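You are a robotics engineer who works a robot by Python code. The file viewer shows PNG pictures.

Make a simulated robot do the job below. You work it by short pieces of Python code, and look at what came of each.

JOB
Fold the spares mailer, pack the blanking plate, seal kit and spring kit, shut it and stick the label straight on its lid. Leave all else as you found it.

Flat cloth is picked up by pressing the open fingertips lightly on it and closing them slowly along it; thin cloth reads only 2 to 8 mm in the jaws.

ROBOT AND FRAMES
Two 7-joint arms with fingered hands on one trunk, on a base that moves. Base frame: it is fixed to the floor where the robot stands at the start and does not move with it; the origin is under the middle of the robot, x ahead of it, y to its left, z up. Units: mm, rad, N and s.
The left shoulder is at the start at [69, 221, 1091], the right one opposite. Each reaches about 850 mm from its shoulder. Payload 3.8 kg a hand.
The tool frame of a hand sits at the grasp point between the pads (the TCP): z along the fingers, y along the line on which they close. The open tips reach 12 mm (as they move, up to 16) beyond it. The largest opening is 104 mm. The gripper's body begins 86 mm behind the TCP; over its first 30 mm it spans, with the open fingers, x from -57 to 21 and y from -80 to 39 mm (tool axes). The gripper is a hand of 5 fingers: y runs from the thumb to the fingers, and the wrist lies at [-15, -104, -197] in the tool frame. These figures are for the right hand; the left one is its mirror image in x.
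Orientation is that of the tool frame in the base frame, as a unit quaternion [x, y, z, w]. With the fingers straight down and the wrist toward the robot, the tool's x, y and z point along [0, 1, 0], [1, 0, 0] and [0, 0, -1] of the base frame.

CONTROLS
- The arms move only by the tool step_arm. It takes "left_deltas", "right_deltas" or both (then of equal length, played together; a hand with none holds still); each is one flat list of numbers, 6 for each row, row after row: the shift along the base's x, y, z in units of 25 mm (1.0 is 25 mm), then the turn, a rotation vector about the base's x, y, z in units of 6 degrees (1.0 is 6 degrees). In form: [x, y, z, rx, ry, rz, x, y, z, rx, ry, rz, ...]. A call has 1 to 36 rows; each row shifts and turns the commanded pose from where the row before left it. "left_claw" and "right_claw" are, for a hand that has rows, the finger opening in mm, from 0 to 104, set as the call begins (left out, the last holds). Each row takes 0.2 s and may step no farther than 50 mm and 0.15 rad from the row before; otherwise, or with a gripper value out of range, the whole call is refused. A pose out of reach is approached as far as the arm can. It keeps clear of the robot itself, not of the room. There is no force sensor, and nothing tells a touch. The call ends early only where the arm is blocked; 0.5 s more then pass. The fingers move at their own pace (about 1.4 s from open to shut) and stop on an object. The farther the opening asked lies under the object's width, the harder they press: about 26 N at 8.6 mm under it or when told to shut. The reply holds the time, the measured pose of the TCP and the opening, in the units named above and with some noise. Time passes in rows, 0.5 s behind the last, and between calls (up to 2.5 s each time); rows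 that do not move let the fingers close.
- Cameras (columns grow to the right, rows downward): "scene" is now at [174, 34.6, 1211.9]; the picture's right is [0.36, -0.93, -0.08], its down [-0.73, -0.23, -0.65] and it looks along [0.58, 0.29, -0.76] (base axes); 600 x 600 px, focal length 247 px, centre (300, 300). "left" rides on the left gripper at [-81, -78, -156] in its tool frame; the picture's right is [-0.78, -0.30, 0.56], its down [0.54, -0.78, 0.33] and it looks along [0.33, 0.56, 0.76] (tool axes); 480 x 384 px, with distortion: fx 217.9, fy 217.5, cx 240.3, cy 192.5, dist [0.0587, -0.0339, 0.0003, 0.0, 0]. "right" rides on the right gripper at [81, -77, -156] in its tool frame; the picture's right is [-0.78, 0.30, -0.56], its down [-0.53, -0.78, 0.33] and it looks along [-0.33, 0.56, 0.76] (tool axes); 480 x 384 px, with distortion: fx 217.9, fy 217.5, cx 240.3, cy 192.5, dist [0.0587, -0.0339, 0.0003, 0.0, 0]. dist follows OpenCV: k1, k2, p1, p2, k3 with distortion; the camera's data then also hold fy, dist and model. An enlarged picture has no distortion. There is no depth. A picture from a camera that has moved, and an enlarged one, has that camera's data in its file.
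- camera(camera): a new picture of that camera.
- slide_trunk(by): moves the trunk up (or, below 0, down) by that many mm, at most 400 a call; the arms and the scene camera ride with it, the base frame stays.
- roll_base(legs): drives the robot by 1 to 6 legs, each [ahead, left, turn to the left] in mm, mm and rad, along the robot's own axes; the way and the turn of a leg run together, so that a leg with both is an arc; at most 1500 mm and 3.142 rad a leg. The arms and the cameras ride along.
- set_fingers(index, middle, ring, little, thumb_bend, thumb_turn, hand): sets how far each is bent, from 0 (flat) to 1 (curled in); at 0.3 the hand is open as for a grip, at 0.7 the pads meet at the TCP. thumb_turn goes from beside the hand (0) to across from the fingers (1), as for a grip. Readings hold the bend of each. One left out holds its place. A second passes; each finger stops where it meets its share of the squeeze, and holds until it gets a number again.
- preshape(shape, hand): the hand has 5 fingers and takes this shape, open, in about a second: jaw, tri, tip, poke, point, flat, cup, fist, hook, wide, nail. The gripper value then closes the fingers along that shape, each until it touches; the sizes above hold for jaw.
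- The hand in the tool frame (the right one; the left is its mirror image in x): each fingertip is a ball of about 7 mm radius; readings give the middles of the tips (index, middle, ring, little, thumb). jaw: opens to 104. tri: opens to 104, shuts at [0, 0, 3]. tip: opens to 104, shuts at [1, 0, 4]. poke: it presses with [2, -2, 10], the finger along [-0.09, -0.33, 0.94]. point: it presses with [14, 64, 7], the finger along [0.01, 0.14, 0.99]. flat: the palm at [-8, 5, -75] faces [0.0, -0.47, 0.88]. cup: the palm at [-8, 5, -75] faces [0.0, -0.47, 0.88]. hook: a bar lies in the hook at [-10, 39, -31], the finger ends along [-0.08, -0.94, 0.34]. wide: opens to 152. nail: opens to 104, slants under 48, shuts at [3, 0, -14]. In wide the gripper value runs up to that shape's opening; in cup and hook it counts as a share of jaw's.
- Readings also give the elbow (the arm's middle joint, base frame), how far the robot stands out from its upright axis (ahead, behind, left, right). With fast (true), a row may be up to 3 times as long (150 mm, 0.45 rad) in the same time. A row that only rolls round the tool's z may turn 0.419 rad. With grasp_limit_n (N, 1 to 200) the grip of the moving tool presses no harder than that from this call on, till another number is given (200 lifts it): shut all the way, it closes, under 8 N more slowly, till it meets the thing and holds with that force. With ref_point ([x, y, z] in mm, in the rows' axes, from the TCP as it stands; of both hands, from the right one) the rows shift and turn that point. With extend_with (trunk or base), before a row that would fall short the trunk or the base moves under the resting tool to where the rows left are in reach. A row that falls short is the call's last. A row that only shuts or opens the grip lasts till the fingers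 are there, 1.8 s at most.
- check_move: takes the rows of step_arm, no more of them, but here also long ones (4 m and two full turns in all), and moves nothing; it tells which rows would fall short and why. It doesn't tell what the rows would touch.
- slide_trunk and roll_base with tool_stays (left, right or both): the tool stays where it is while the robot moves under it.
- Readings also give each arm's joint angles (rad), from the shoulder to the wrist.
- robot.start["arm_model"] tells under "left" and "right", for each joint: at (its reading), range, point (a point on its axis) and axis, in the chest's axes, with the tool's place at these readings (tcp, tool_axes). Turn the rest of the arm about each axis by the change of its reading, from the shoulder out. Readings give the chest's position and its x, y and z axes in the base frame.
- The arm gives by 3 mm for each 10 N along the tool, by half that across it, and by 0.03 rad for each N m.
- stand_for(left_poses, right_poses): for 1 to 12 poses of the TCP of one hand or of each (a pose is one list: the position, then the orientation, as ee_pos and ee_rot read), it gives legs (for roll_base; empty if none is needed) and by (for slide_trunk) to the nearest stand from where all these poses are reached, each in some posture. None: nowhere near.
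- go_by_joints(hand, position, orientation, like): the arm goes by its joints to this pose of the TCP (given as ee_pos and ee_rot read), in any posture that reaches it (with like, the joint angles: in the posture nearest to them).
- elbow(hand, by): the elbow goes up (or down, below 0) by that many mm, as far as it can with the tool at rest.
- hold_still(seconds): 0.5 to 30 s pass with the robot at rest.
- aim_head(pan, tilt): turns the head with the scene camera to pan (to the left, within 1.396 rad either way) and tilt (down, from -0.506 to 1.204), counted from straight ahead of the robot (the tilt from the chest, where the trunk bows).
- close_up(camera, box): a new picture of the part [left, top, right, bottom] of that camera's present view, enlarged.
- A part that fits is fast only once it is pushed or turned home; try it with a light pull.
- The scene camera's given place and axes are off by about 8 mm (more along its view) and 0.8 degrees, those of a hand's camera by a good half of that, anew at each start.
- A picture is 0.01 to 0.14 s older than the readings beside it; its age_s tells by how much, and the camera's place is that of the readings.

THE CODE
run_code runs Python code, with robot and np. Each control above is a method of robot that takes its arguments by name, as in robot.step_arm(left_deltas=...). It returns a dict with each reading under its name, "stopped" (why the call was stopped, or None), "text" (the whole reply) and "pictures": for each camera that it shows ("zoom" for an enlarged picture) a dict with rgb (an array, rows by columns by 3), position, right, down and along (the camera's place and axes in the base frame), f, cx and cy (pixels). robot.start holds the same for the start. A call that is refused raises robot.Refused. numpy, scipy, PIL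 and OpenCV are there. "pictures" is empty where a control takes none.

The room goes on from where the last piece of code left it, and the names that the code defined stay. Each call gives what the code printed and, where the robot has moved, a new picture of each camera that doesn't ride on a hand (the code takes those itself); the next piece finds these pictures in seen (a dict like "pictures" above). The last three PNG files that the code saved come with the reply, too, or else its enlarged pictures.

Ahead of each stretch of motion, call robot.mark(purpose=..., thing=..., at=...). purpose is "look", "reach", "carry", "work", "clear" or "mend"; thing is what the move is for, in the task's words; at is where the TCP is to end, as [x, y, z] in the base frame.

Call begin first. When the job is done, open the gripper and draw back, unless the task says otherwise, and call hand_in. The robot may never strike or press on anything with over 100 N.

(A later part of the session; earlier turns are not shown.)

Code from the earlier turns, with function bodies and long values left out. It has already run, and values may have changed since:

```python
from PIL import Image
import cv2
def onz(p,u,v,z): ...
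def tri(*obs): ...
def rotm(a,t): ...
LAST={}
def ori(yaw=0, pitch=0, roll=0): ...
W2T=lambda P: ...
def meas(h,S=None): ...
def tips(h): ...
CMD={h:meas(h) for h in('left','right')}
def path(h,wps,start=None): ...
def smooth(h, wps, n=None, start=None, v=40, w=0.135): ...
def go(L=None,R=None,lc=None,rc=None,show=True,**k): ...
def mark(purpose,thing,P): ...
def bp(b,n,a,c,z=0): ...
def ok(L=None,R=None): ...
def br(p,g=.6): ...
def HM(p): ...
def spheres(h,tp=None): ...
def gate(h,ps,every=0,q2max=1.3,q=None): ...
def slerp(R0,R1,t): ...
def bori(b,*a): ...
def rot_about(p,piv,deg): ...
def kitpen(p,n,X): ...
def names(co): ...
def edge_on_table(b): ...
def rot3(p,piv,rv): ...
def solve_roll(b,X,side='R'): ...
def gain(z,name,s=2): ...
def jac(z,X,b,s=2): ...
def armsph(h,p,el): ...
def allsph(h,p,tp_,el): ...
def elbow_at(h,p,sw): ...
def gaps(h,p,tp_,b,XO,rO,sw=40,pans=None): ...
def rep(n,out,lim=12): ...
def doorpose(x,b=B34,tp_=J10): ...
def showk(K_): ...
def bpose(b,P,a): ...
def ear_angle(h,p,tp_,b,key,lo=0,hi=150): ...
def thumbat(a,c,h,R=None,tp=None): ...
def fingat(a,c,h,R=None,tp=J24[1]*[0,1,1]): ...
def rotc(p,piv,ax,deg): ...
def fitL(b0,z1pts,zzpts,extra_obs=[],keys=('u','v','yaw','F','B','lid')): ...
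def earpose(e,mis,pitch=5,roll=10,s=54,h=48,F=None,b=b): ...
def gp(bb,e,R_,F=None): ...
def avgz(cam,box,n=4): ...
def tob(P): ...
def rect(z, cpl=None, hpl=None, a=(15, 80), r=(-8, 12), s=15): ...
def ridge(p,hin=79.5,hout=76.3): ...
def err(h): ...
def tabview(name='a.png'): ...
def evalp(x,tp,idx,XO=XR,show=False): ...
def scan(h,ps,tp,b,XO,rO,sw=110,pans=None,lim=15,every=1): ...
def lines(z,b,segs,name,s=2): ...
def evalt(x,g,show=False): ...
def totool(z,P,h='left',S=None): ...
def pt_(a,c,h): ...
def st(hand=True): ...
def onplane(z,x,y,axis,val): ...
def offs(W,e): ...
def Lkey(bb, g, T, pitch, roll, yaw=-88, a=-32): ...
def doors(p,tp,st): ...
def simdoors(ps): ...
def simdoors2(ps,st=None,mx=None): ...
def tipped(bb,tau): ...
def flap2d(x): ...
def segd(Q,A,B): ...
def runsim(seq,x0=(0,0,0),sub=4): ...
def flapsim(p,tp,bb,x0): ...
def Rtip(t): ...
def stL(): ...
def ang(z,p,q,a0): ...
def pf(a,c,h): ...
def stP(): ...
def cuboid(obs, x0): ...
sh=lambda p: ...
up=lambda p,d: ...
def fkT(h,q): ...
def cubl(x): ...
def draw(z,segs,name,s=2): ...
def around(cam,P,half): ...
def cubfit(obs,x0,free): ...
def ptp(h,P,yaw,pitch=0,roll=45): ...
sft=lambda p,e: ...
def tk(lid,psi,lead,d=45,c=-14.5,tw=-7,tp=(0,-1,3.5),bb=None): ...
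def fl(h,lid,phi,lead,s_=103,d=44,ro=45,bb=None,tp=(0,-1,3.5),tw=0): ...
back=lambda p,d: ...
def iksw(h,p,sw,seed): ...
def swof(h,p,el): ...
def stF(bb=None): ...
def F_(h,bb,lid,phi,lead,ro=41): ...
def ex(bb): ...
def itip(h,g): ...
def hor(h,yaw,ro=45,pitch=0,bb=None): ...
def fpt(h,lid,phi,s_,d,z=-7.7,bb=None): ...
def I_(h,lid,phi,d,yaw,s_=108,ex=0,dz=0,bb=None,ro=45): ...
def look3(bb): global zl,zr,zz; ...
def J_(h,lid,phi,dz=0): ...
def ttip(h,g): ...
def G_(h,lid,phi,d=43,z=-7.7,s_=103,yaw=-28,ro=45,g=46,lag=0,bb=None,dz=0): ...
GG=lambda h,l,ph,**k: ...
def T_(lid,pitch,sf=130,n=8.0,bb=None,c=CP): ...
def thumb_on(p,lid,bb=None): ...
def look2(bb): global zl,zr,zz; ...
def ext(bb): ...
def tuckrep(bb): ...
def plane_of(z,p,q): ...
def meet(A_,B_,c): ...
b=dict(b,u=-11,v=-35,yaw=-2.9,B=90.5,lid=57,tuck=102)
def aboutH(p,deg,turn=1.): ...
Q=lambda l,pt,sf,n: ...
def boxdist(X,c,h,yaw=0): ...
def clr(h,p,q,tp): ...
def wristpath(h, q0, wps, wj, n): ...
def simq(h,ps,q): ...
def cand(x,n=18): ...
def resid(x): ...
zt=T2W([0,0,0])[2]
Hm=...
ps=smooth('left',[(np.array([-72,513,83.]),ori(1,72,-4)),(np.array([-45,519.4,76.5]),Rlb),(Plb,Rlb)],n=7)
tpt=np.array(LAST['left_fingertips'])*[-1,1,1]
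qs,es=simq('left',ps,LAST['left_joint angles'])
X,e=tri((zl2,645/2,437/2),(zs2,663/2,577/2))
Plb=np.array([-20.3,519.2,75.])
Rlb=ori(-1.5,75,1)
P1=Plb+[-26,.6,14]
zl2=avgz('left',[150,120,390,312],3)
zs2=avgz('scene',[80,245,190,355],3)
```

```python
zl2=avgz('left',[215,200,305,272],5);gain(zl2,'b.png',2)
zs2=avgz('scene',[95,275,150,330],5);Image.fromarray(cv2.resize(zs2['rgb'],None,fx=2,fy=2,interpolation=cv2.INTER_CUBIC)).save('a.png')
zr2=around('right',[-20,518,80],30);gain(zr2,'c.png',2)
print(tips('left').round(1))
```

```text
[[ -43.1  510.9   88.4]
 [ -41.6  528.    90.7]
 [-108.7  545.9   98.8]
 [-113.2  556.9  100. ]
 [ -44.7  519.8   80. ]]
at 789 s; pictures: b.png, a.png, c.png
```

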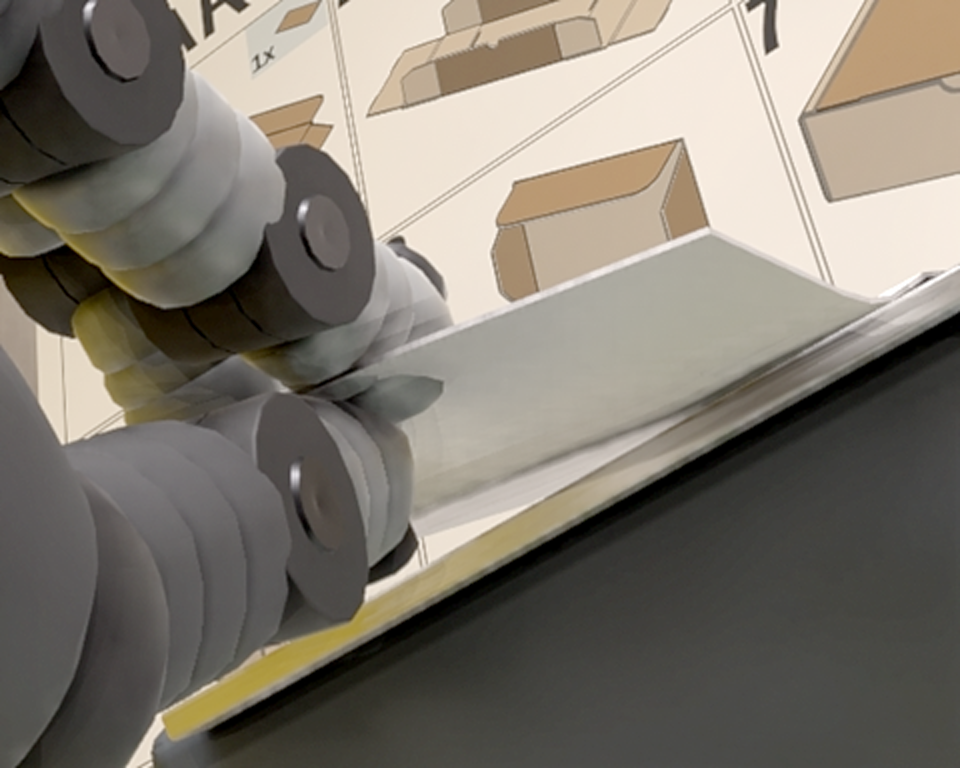

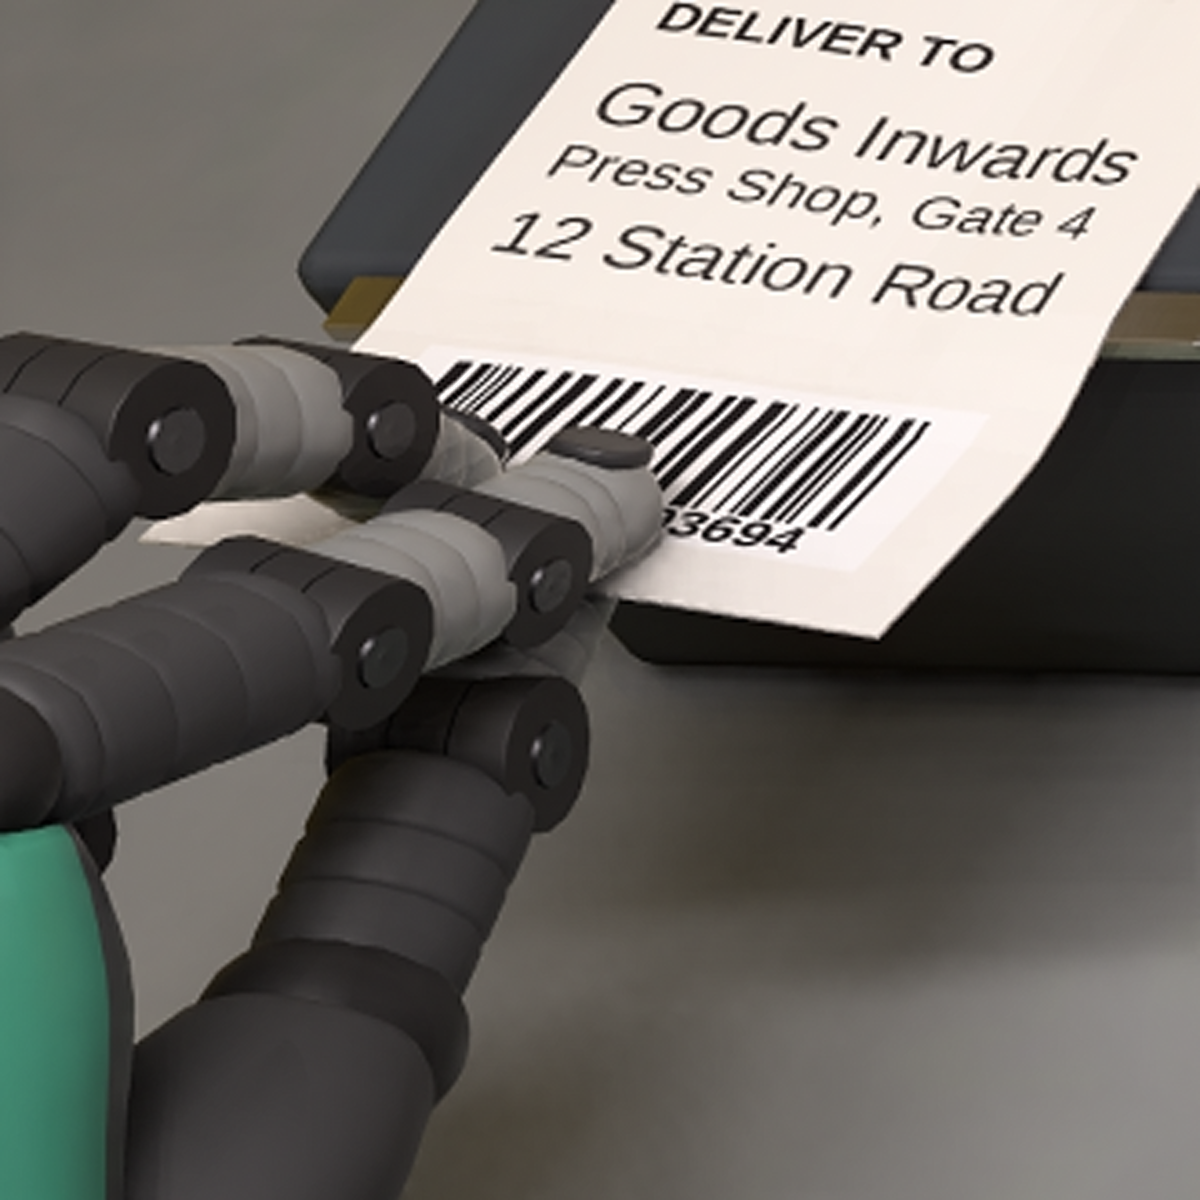

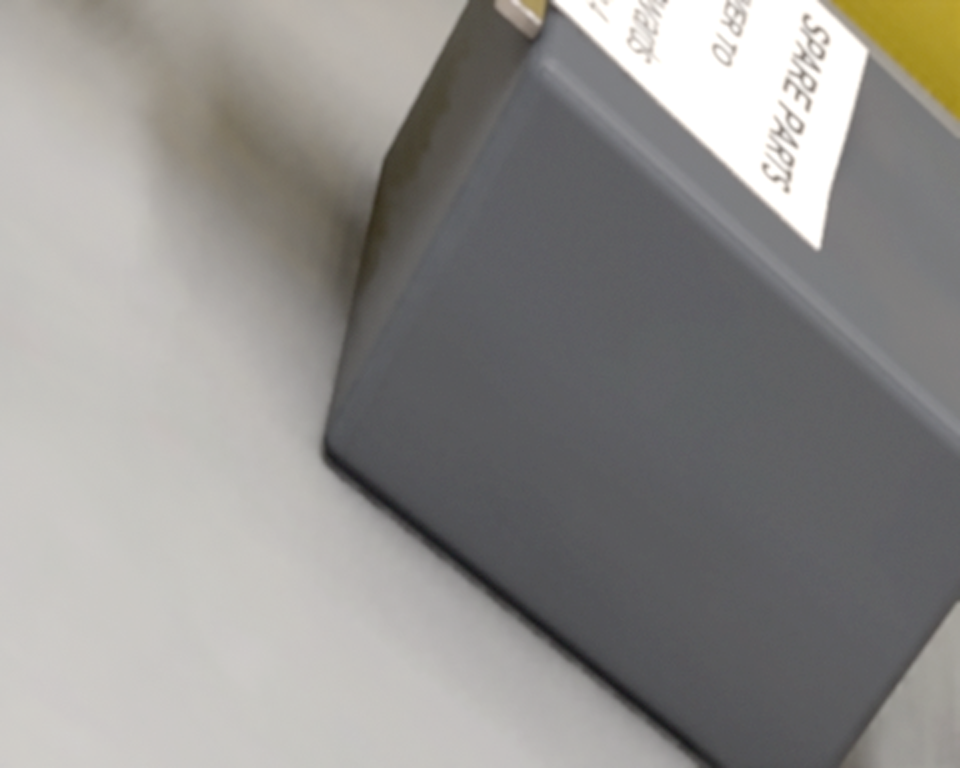

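```python
zs2=avgz('scene',[80,245,190,355],3)
print([W2T(onz(zs2,x/2,y/2,zt+75)).round(1) for x,y in[(526,254),(845,289)]])
R2=ori(0,82,-4);P2=np.array([-82,512,140.])
ps=smooth('left',[(np.array([-66,520,108.]),ori(-1,78,-1)),(P2,R2)],n=7)
gate('left',ps,3,1.8);ok(ps)
mark('carry','label',P2)
go(ps)
print(np.round(LAST['left_fingertips'],1)[[0,1,4]])
zl2=avgz('left',[150,120,390,312],3);gain(zl2,'b.png',2)
zs2=avgz('scene',[50,230,190,370],3);gain(zs2,'a.png',2)
```

```text
[array([ 72.6, 556.5,  75. ]), array([ 60.5, 474. ,  75. ])]
   0 [-29. 103. -37. 153. 113. 108. -16.] elbow [-517.  563.  258.] wd [489.]
   3 [-38. 109. -33. 159. 114. 116. -14.] elbow [-524.  572.  273.] wd [478.]
   6 [-46. 114. -29. 166. 116. 122. -15.] elbow [-528.  579.  289.] wd [463.]
left end q [-46. 114. -29. 166. 116. 122. -15.] bad []
check 7 rows: every row is in reach
left fingertips at the last pose, as now bent (base frame): [[427.0, 413.0, 990.0], [424.0, 430.0, 993.0], [354.0, 427.0, 992.0], [346.0, 438.0, 993.0], [423.0, 421.0, 982.0]]
t 790.4 stopped None
  left [-82.15 512.14 141.6 ] [ 1.83 81.81 -5.96] err [-0.15  0.14  1.6 ] grip 0.5 elbow [-528.  579.  290.] q [-47 114 -27 167 116 122 -14]
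  right [ -11.22 -215.41  163.3 ] [74.75  4.92 -0.27] err [-1.22 -0.41 -1.7 ] grip 41.4 elbow [-354. -372.  343.] q [ 100  109  -91  140  195 -130 -118]
[[-8.1  1.5  4.7]
 [ 7.9  3.2  3.7]
 [-0.4 -7.8  3.6]]
at 790 s; pictures: scene, b.png, a.png
```

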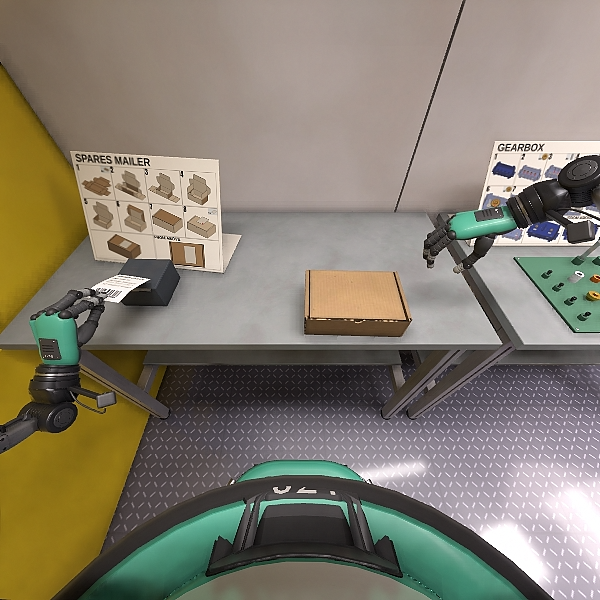

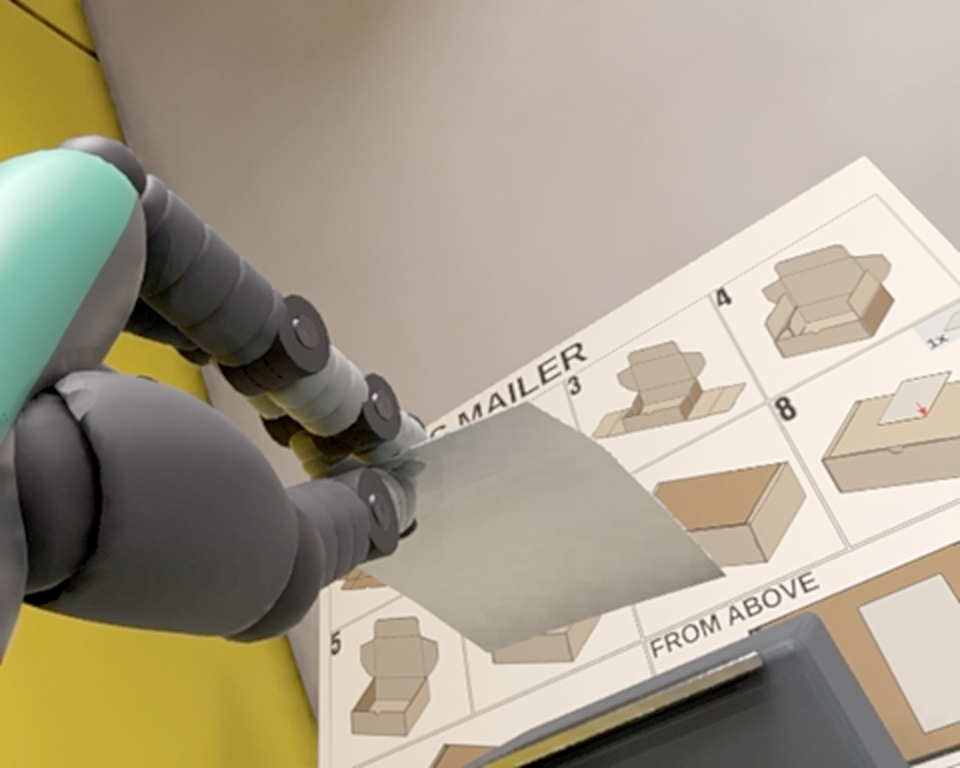

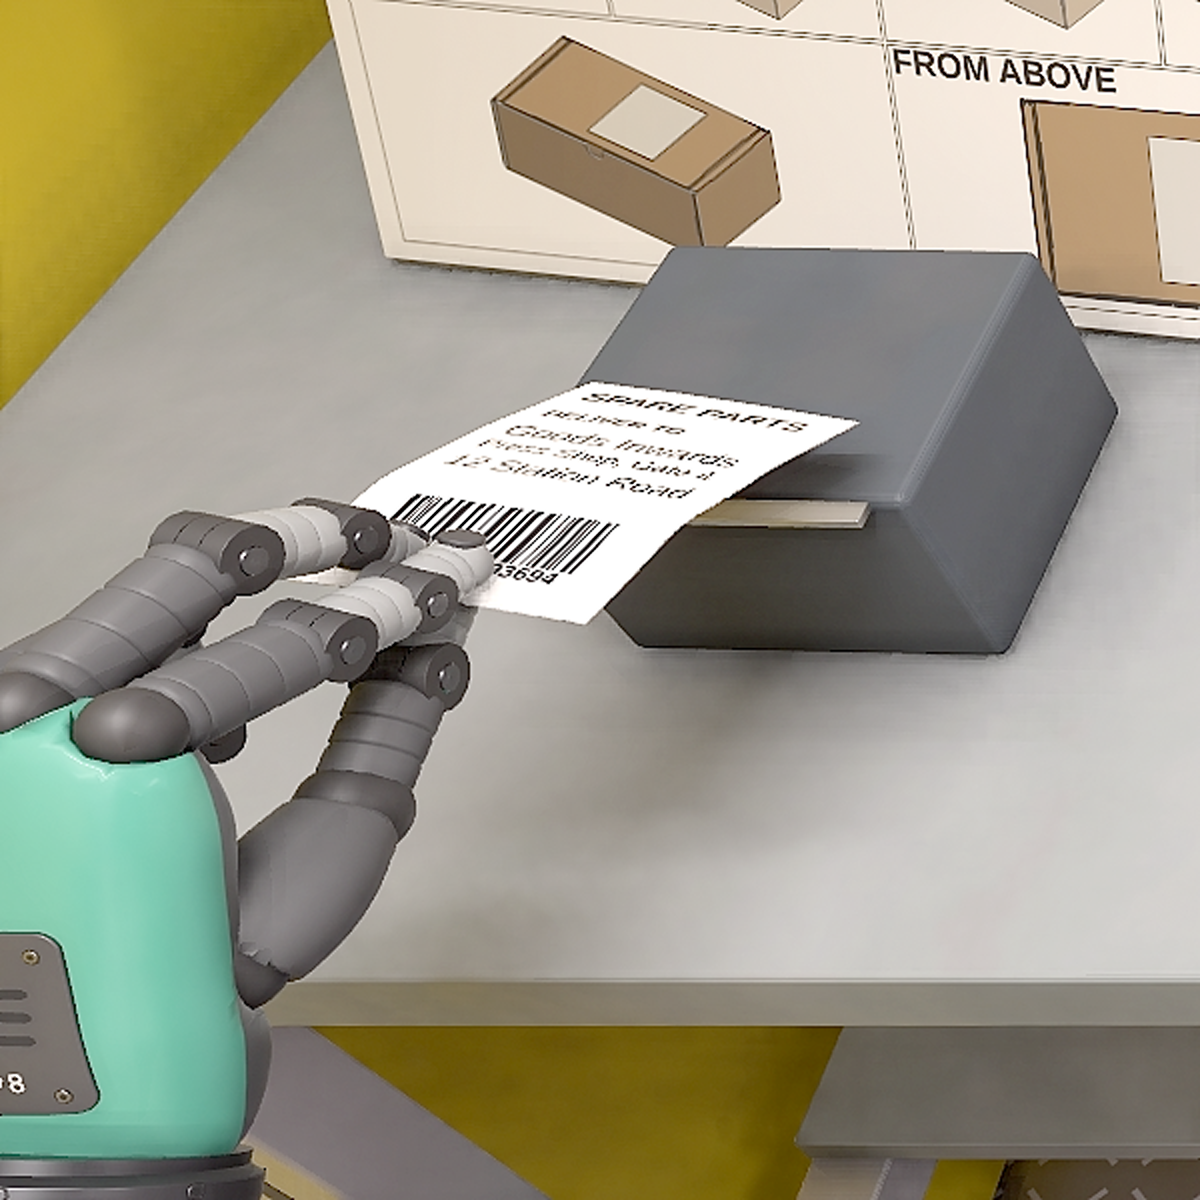

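```python
Pm,Rm=meas('left');LT={}
for n,(l_,s2) in {'nr':((532,402),(588,624)),'kr':((603,448),(682,522)),'fr':((723,575),(858,421)),'fl':((485,651),(590,380))}.items():
    X,e=tri((zl2,l_[0]/2,l_[1]/2),(zs2,s2[0]/2,s2[1]/2));X=W2T(X);LT[n]=(X-Pm)@Rm;print(n,X.round(1),(X-Pm).round(1),'tool',LT[n].round(1),e)
print([np.linalg.norm(LT[a]-LT[b_]).round(1) for a,b_ in[('nr','kr'),('kr','fr'),('fr','fl')]])
print(Rm.round(3))
```

```text
nr [-91.5 471.8 133. ] [ -9.3 -40.4  -8.6] tool [-40.8 -10.   -5.1] [0.4, 0.4]
kr [-53.1 469.3 126.5] [ 29.  -42.8 -15.1] tool [-40.4 -11.   33.9] [0.5, 0.5]
fr [ 13.9 466.   94.1] [ 96.  -46.1 -47.5] tool [-38.5 -33.6 104.9] [0.3, 0.3]
fl [ 22.3 542.1 102.1] [104.4  29.9 -39.5] tool [ 37.8 -24.  106.5] [0.4, 0.4]
[np.float64(38.9), np.float64(74.5), np.float64(76.9)]
[[ 0.07  0.14  0.99]
 [ 1.    0.01 -0.07]
 [-0.01  0.99 -0.14]]
at 790 s; pictures: none, as the robot has not moved
```

```python
wax=LT['fl']-LT['fr'];wax/=np.linalg.norm(wax)
def Rlab(pitch,wax=wax):
    R=bori(b,0,pitch,0);cax=rotm([0,0,1],np.radians(b['yaw']))@[0,1,0];w_=R@wax;ax=np.cross(w_,cax)
    return rotm(ax/np.linalg.norm(ax),np.arcsin(np.linalg.norm(ax)))@R
tpt=np.array(LAST['left_fingertips'])*[-1,1,1]
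for pt in(66,72,78,84):
    R=Rlab(pt);P=bp(b,'base',-48,-19.5,100);n,X,r=spheres('left',tpt);X=X@R.T+P
    for dz in np.arange(0,-30,-.5):
        d=boxdist(X+[0,0,dz],np.array([b['u']-1,b['v'],38.5]),np.array([80,121,38.5]),b['yaw'])-r
        if d.min()<0:break
    print(pt,'lowest TCP w',(P[2]+dz).round(1),n[d.argmin()],'far edge rel',(R@LT['fr']).round(),(R@LT['fl']).round())
Rpl=Rlab(78);Ppl=bp(b,'base',-47,-19.5,138)
ps=smooth('left',[(np.array([-85,440,148.]),slerp(CMD['left'][1],Rpl,.15)),(np.array([-72,60,148.]),slerp(CMD['left'][1],Rpl,.9)),(Ppl,Rpl)],n=17)
q,_=gate('left',ps,3,1.8);ok(ps)
qs,es=simq('left',ps,LAST['left_joint angles'])
for p,q in list(zip(ps,qs))[::2]: print(p[0].round(),clr('left',p,q,tpt))
gate('left',path('left',[(Ppl-[0,0,44],Rpl)],start=ps[-1]),1,1.8,qs[-1])
```

```text
66 lowest TCP w 96.0 thumb far edge rel [ 84. -43. -69.] [ 86.  34. -69.]
72 lowest TCP w 99.0 thumb far edge rel [ 90. -43. -60.] [ 93.  34. -60.]
78 lowest TCP w 101.5 thumb far edge rel [ 96. -43. -50.] [ 99.  34. -50.]
84 lowest TCP w 101.5 thumb far edge rel [101. -43. -40.] [103.  34. -40.]
   0 [-48. 110. -28. 176. 117. 118. -25.] elbow [-535.  575.  282.] wd [442.]
   3 [-39.  92. -38. 193. 116. 107. -53.] elbow [-544.  544.  237.] wd [403.]
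   6 [-28.  67. -54. 197. 112.  97. -77.] elbow [-542.  488.  182.] wd [392.]
   9 [-18.  40. -70. 190. 106.  94. -97.] elbow [-529.  413.  141.] wd [410.]
   12 [  -8.   12.  -82.  171.  100.   98. -109.] elbow [-507.  331.  123.] wd [453.]
   15 [   4.  -16.  -91.  138.   94.  108. -111.] elbow [-473.  249.  131.] wd [517.]
   16 [  10.  -25.  -94.  122.   94.  114. -110.] elbow [-458.  221.  141.] wd [542.]
left end q [  10.  -25.  -94.  122.   94.  114. -110.] bad []
check 17 rows: every row is in reach
left fingertips at the last pose, as now bent (base frame): [[630.0, -112.0, 991.0], [624.0, -97.0, 991.0], [553.0, -104.0, 996.0], [544.0, -94.0, 995.0], [625.0, -106.0, 982.0]]
[-84. 479. 145.] {'table': (116, 'thumb'), 'box': (329, 'cam'), 'disp': (87, 'thumbtip'), 'label': (71, 'thumbtip'), 'sheet': (202, 'middletip')}
[-85. 413. 148.] {'table': (120, 'thumb'), 'box': (272, 'cam'), 'disp': (100, 'thumbtip'), 'label': (97, 'thumbtip'), 'sheet': (203, 'middletip')}
[-84. 347. 148.] {'table': (120, 'thumb'), 'box': (219, 'cam'), 'disp': (138, 'middletip'), 'label': (144, 'middletip'), 'sheet': (202, 'indextip')}
[-82. 280. 148.] {'table': (120, 'thumb'), 'box': (174, 'cam'), 'disp': (190, 'middletip'), 'label': (198, 'little'), 'sheet': (205, 'middletip')}
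[-80. 213. 148.] {'table': (121, 'thumb'), 'box': (124, 'thumb'), 'disp': (243, 'little'), 'label': (250, 'little'), 'sheet': (225, 'middletip')}
[-76. 147. 148.] {'table': (121, 'thumb'), 'box': (69, 'thumb'), 'disp': (297, 'little'), 'label': (308, 'little'), 'sheet': (260, 'middletip')}
[-73.  81. 148.] {'table': (121, 'thumb'), 'box': (46, 'thumb'), 'disp': (355, 'little'), 'label': (368, 'little'), 'sheet': (305, 'middletip')}
[-69.  14. 146.] {'table': (120, 'thumb'), 'box': (43, 'thumb'), 'disp': (414, 'little'), 'label': (429, 'little'), 'sheet': (356, 'middletip')}
[-62. -52. 140.] {'table': (113, 'wrist'), 'box': (37, 'thumb'), 'disp': (455, 'arm'), 'label': (447, 'arm'), 'sheet': (406, 'little')}
   0 [  12.  -26.  -94.  113.   93.  119. -104.] elbow [-452.  219.  143.] wd [556.]
   1 [ 15. -28. -95. 102.  93. 125. -97.] elbow [-444.  214.  146.] wd [570.]
left end q [ 15. -28. -95. 102.  93. 125. -97.] bad []
at 790 s; pictures: scene
```

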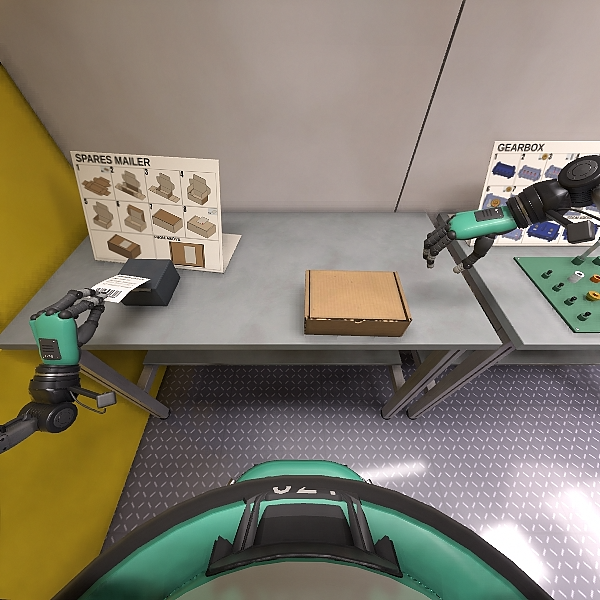

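```python
mark('carry','label',Ppl-[0,0,38])
go(ps)
print(np.round(LAST['left_fingertips'],1)[[0,1,4]]);err('left')
zl2=avgz('left',[150,120,390,312],3);gain(zl2,'b.png',2)
zs2=avgz('scene',[290,235,430,375],4);Image.fromarray(cv2.resize(br(zs2,.8)['rgb'],None,fx=2,fy=2,interpolation=cv2.INTER_CUBIC)).save('a.png')
zr2=avgz('right',[90,50,290,210],4);Image.fromarray(cv2.resize(br(zr2,.8)['rgb'],None,fx=2,fy=2,interpolation=cv2.INTER_CUBIC)).save('c.png')
```

```text
t 794.3 stopped None
  left [-62.5  -52.35 140.3 ] [ 31.11  76.23 -30.49] err [-0.21 -0.84  0.8 ] grip 0.5 elbow [-424.  236.  143.] q [  24  -18 -111  123  118  127 -118]
  right [  -9.9  -216.49  164.1 ] [74.75  5.03 -0.28] err [ 0.1  -1.49 -0.9 ] grip 41.4 elbow [-354. -372.  343.] q [ 100  109  -91  140  195 -130 -118]
[[-8.4  0.3  3. ]
 [ 9.8  3.3  3.6]
 [-0.4 -7.8  3.6]]
left TCP [-62.5 -52.4 140.3] ypr [ 31.1  76.2 -30.5] err [-0.2 -0.8  0.8] rot err (u,v,w) [-0.2 -0.2  0.5] w 0.5
at 794 s; pictures: scene, b.png, a.png, c.png
```

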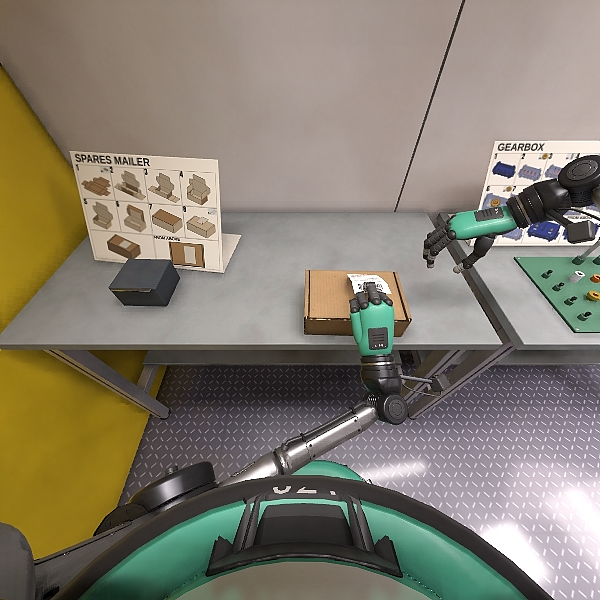

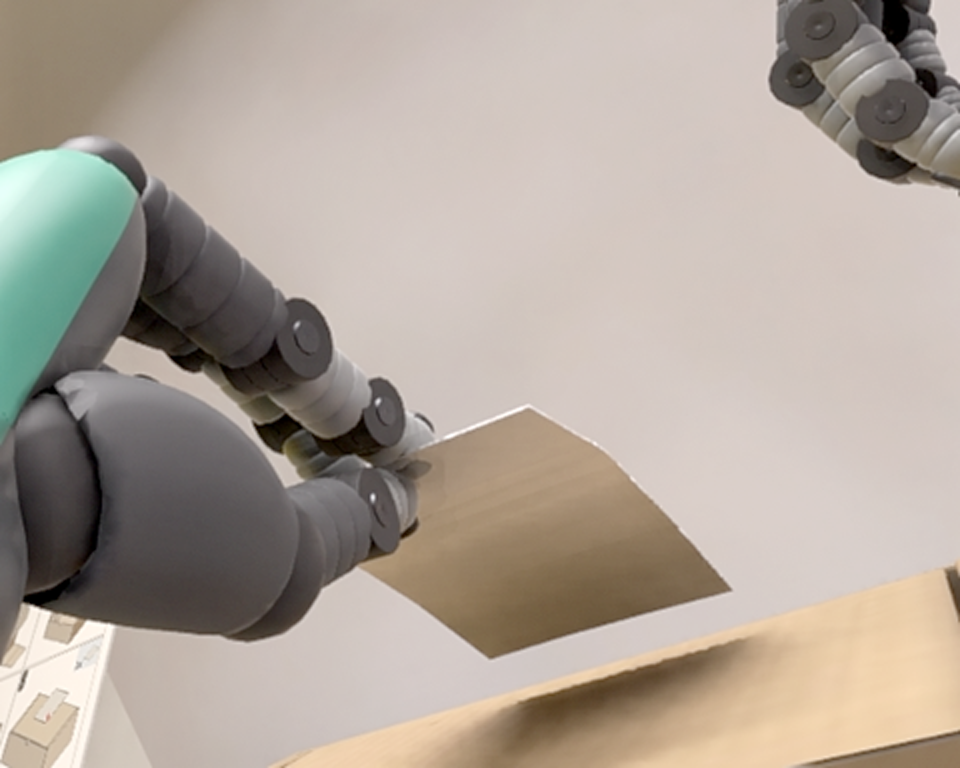

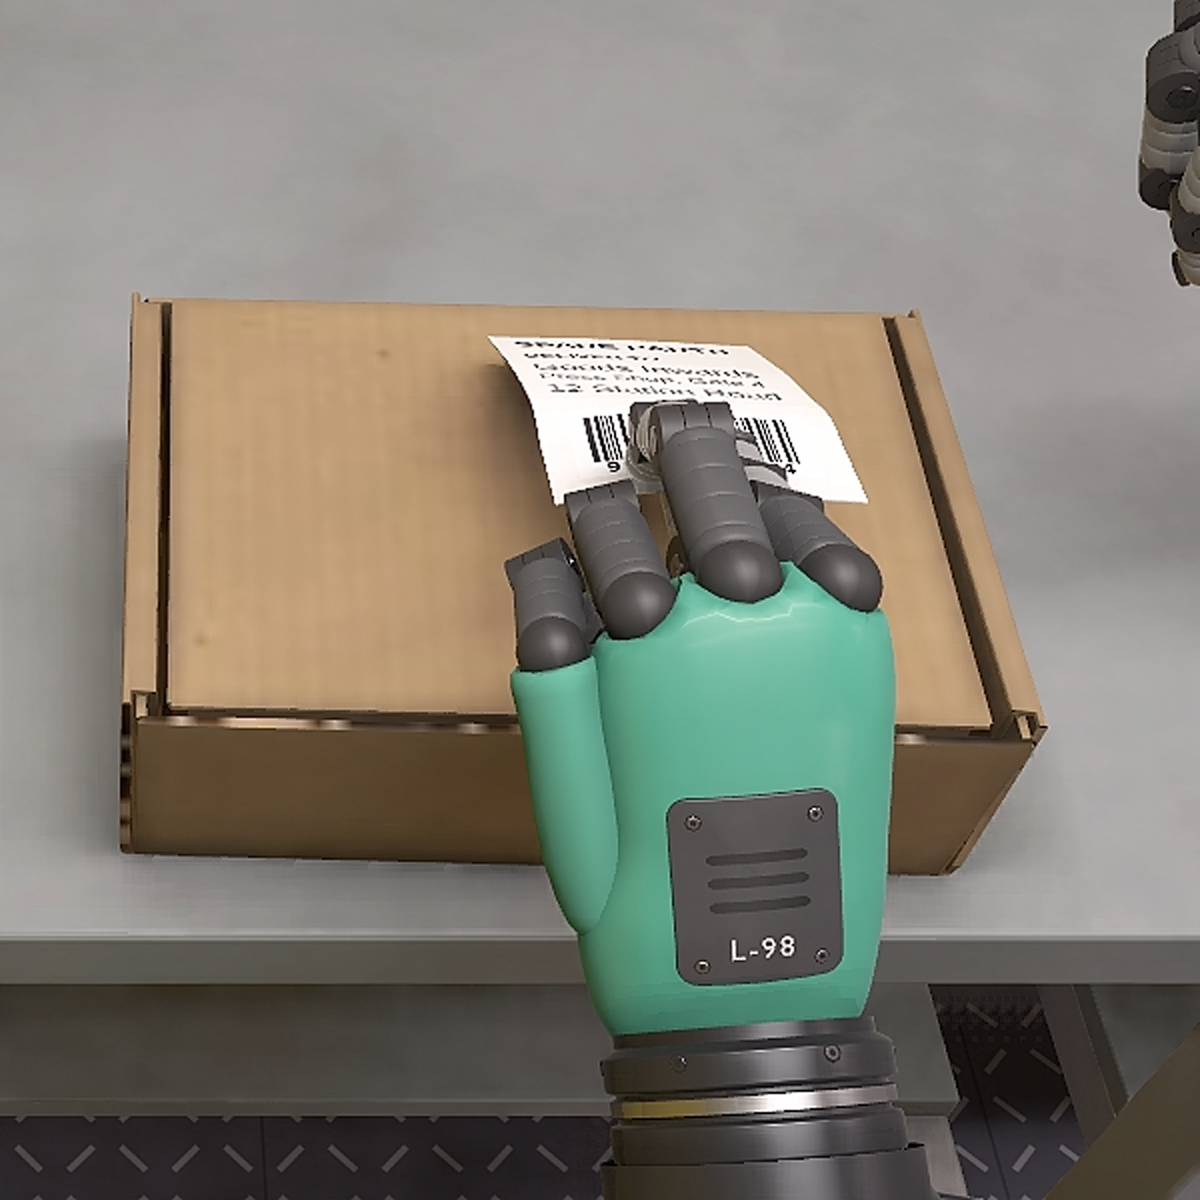

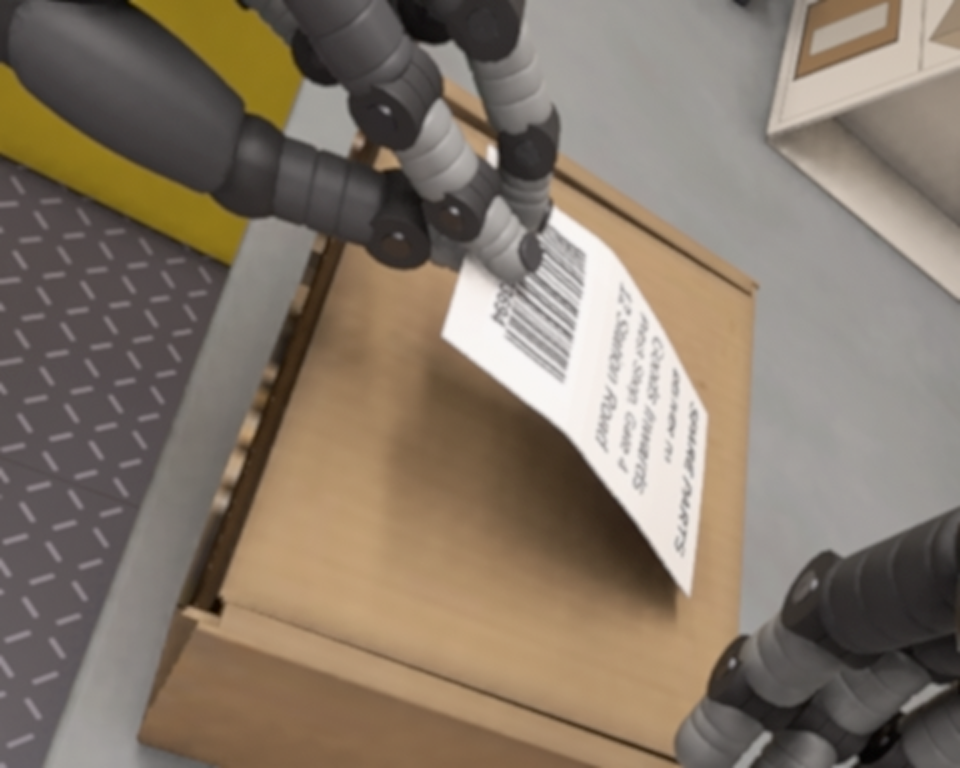

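```python
LC={}
for n,ob in {'fr':[(zl2,733,591),(zs2,750,346),(zr2,690,596)],'fl':[(zl2,490,658),(zs2,488,336),(zr2,707,414)],'nr':[(zl2,529,405),(zs2,867,501),(zr2,443,337)],'nl':[(zs2,556,504),(zr2,492,146)]}.items():
    X,e=tri(*[(p,x/2,y/2) for p,x,y in ob]);LC[n]=W2T(X);print(n,tob(LC[n])[0].round(1),e)
    if len(ob)==3:
        print('    pairs',[tob(W2T(tri(*[(ob[i][0],ob[i][1]/2,ob[i][2]/2) for i in ij])[0]))[0].round(1) for ij in[(0,1),(1,2),(0,2)]])
lidc=np.array([W2T(onz(zs2,x/2,y/2,zt+h_)) for x,y,h_ in [(170,299,77),(883,317,77),(992,728,75),(168,707,75)]]);print(np.array([tob(x)[0] for x in lidc]).round(1))
X,e=tri((zs2,992/2,728/2),(zr2,222/2,600/2));print('lid FR',tob(W2T(X))[0].round(1),e)
X,e=tri((zs2,133/2,293/2),(zr2,758/2,286/2));print('BL top',tob(W2T(X))[0].round(1),e)
d=tob(LC['fl'])[0]-tob(LC['fr'])[0];print('far edge yaw',np.degrees(-np.arctan2(d[0],d[1])).round(1),'roll',np.degrees(np.arctan2(d[2],d[1])).round(1))
d=tob(LC['fr'])[0]-tob(LC['nr'])[0];print('right edge yaw',np.degrees(np.arctan2(d[1],d[0])).round(1))
```

```text
fr [ 49. -59.  87.] [0.6, 0.3, 0.5]
    pairs [array([ 49.8, -59.2,  86.6]), array([ 48.7, -58.8,  87.4]), array([ 48.7, -59.2,  87.1])]
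fl [47.7 17.3 88.6] [0.6, 0.4, 0.5]
    pairs [array([48.5, 17.4, 88.4]), array([47.6, 17.6, 88.5]), array([47. , 16.5, 88.9])]
nr [-52.4 -61.8 135.9] [0.6, 0.6, 0.3]
    pairs [array([-52.4, -61.7, 136.1]), array([-52.2, -61.4, 135.3]), array([-52.5, -62.3, 136.3])]
nl [-54.4  14.2 133. ] [0.4, 0.4]
[[  72.4  111.2   75.5]
 [  75.6 -105.5   75.5]
 [ -74.5 -106.9   73.5]
 [ -78.9  107.4   73.5]]
lid FR [ -71.4 -108.6   69.6] [0.3, 0.3]
BL top [ 75.2 122.6  73.6] [0.9, 0.9]
far edge yaw 0.9 roll 1.2
right edge yaw 1.6
at 794 s; pictures: none, as the robot has not moved
```

```python
Rz=rotm([0,0,1],np.radians(-.6))
psL=smooth('left',[(bp(b,'base',-39.5,-17.8,126),Rz@Rlab(78)),(bp(b,'base',-46,-17.8,112),Rz@Rlab(75)),(bp(b,'base',-50,-17.8,98.5),Rz@Rlab(70))],n=9)
Rpr=bori(b,89,2,0)
psR=smooth('right',[(bp(b,'base',30,-90,140),bori(b,84,3,0)),(bp(b,'base',37,-21,108),Rpr)],n=9)
gate('left',psL,4,1.8);gate('right',psR,4,1.8);ok(psL,psR)
mark('carry','label',psL[-1][0])
go(psL,psR,rc=30)
err('left');print(np.round(LAST['left_fingertips'],1)[[0,1,4]]);print(np.array([tob(x)[0] for x in tips('right')]).round(1))
zl2=avgz('left',[150,120,390,312],3);gain(zl2,'b.png',2)
zs2=avgz('scene',[290,235,430,375],4);Image.fromarray(cv2.resize(br(zs2,.8)['rgb'],None,fx=2,fy=2,interpolation=cv2.INTER_CUBIC)).save('a.png')
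zr2=avgz('right',[110,110,370,318],4);Image.fromarray(cv2.resize(br(zr2,.8)['rgb'],None,fx=2,fy=2,interpolation=cv2.INTER_CUBIC)).save('c.png')
```

```text
0 [  24.  -16. -111.  121.  118.  126. -115.] elbow [-421.  240.  141.] wd [544.]
   4 [  22.  -16. -110.  120.  121.  125. -115.] elbow [-428.  241.  139.] wd [546.]
   8 [  18.  -16. -108.  124.  126.  120. -120.] elbow [-438.  242.  137.] wd [539.]
left end q [  18.  -16. -108.  124.  126.  120. -120.] bad []
   0 [ 102.  104.  -93.  139.  192. -131. -116.] elbow [-343. -368.  337.] wd [515.]
   4 [ 107.   86.  -99.  134.  182. -131. -113.] elbow [-304. -333.  322.] wd [523.]
   8 [ 109.   68. -106.  125.  175. -127. -114.] elbow [-274. -291.  307.] wd [537.]
right end q [ 109.   68. -106.  125.  175. -127. -114.] bad []
check 9 rows: every row is in reach
left fingertips at the last pose, as now bent (base frame): [[625.0, -113.0, 951.0], [621.0, -94.0, 951.0], [552.0, -101.0, 967.0], [542.0, -92.0, 966.0], [620.0, -106.0, 942.0]]
right fingertips at the last pose, as now bent (base frame): [[689.0, -57.0, 955.0], [706.0, -53.0, 955.0], [721.0, -47.0, 959.0], [736.0, -41.0, 971.0], [711.0, -110.0, 954.0]]
t 796.6 stopped None
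  left [-65.23 -50.15 100.4 ] [ 18.16  68.81 -17.99] err [ 0.   -0.43  0.4 ] grip 0.5 elbow [-390.  259.  146.] q [  37  -10 -132  124  154  138 -123]
  right [ 19.37 -55.9  108.  ] [87.29  2.16 -0.31] err [-2.25 -0.25 -1.5 ] grip 29.8 elbow [-276. -290.  305.] q [ 108   68 -106  126  175 -127 -115]
left TCP [-65.2 -50.1 100.4] ypr [ 18.2  68.8 -18. ] err [ 0.  -0.4  0.4] rot err (u,v,w) [-0.1  0.   0.1] w 0.5
[[-8.4  0.3  3. ]
 [ 9.8  3.3  3.6]
 [-0.4 -7.8  3.6]]
[[ 28.3   1.4 103.1]
 [ 45.    3.  103.1]
 [ 61.1   3.3 107.2]
 [ 76.4   5.2 119.7]
 [ 33.3 -41.8 102.2]]
at 797 s; pictures: scene, b.png, a.png, c.png
```

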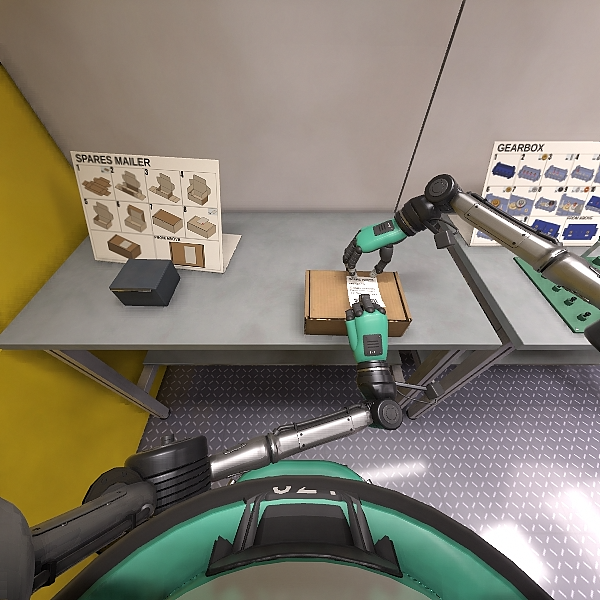

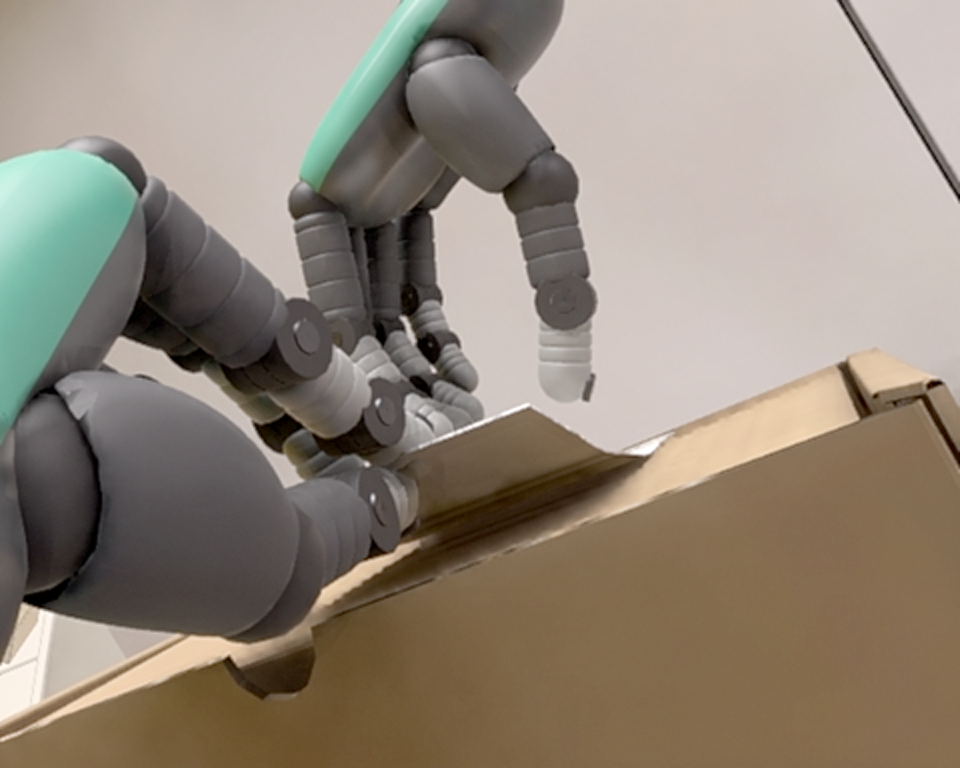

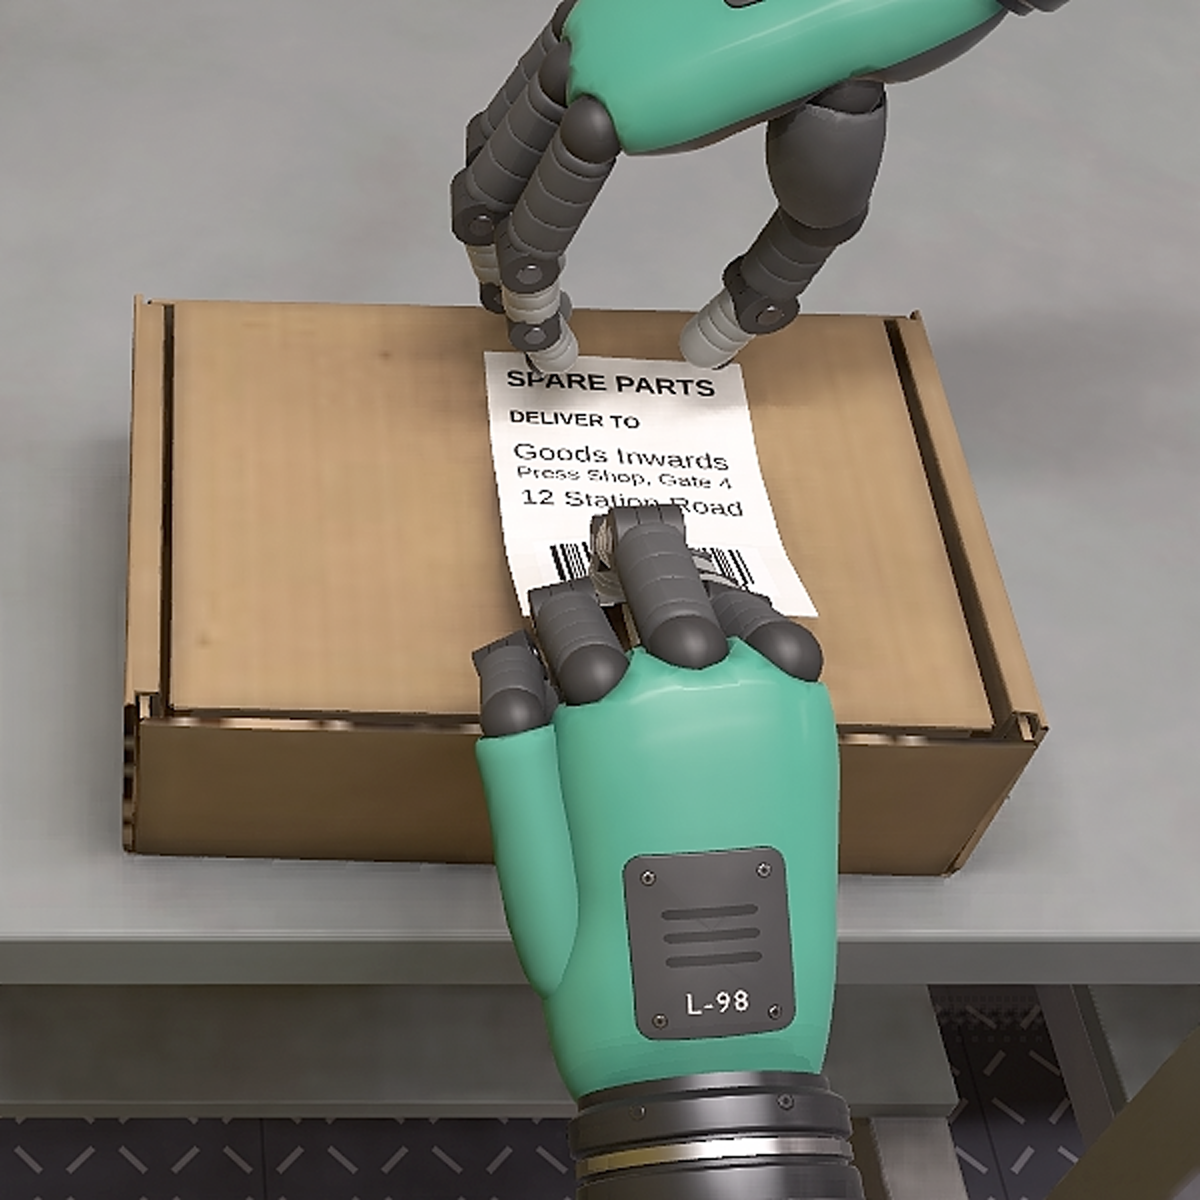

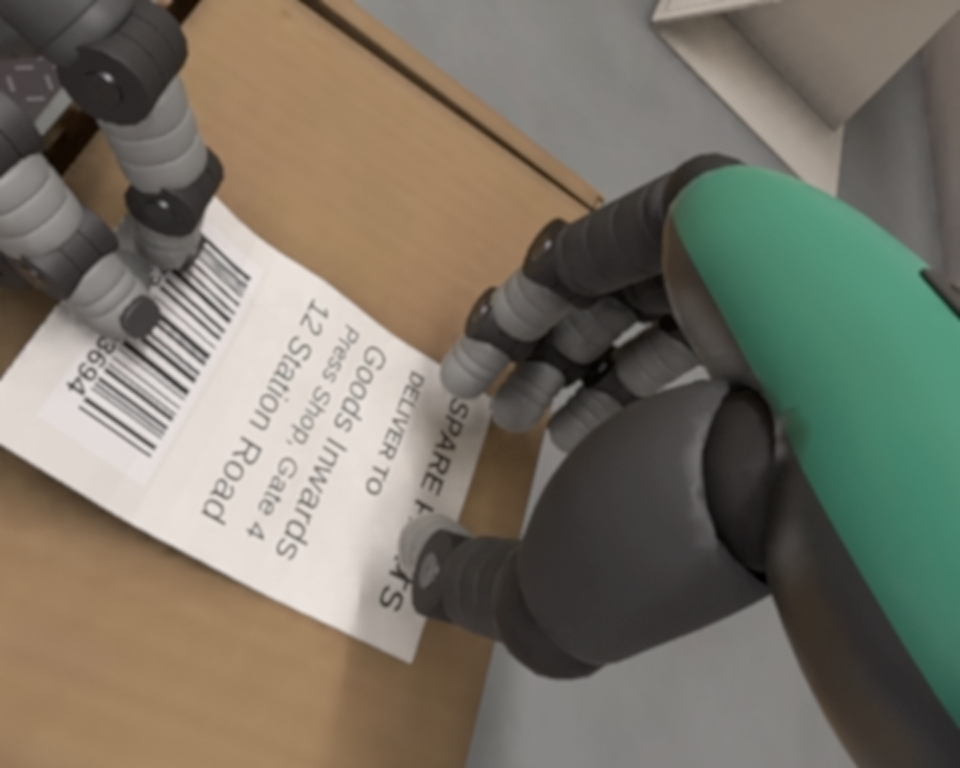

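```python
zs3=avgz('scene',[335,265,395,325],6);Image.fromarray(cv2.resize(br(zs3,.9)['rgb'],None,fx=2,fy=2,interpolation=cv2.INTER_CUBIC)).save('a.png')
def onlid(z,x,y,h_=None):
    P=W2T(onz(z,x/2,y/2,zt+76));a_=tob(P)[0][0];return tob(W2T(onz(z,x/2,y/2,zt+(h_ or 74.5+a_*2/75))))[0]
L_={n:onlid(zs2,*p) for n,p in dict(BL=(172,302),BR=(885,320),FR=(994,730),FL=(170,709),fl=(484,351),fr=(740,364),ml=(491,430),mr=(755,443)).items()}
for k,v in L_.items(): print(k,v.round(1))
ang=lambda A_,B_:np.degrees(np.arctan2(*(L_[B_]-L_[A_])[1::-1])).round(1)
print('lid back',ang('BR','BL')-90,'front',ang('FR','FL')-90,'left',ang('FL','BL'),'right',ang('FR','BR'),'| label far',ang('fr','fl')-90,'left',ang('ml','fl'),'right',ang('mr','fr'))
X,e=tri((zs2,740/2,364/2),(zr2,411/2,662/2),(zl2,672/2,433/2));print('fr',tob(W2T(X))[0].round(1),e)
X,e=tri((zs2,818/2,616/2),(zl2,528/2,405/2));print('nr',tob(W2T(X))[0].round(1),e)
```

```text
BL [ 72.4 110.9  74.9]
BR [  75.6 -106.2   75. ]
FR [ -72.9 -108.5   71. ]
FL [-77.3 107.2  70.9]
fl [56.5 16.5 74.5]
fr [ 55.  -59.7  74.5]
ml [25.  16.4 73.6]
mr [ 23.8 -59.8  73.6]
lid back 0.7999999999999972 front 1.2000000000000028 left 1.4 right 0.9 | label far -1.0999999999999943 left 0.2 right 0.3
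fr [ 54.6 -59.   75.4] [0.5, 0.8, 1.1]
nr [-57.  -58.8  95.7] [0.2, 0.2]
at 797 s; pictures: a.png
```

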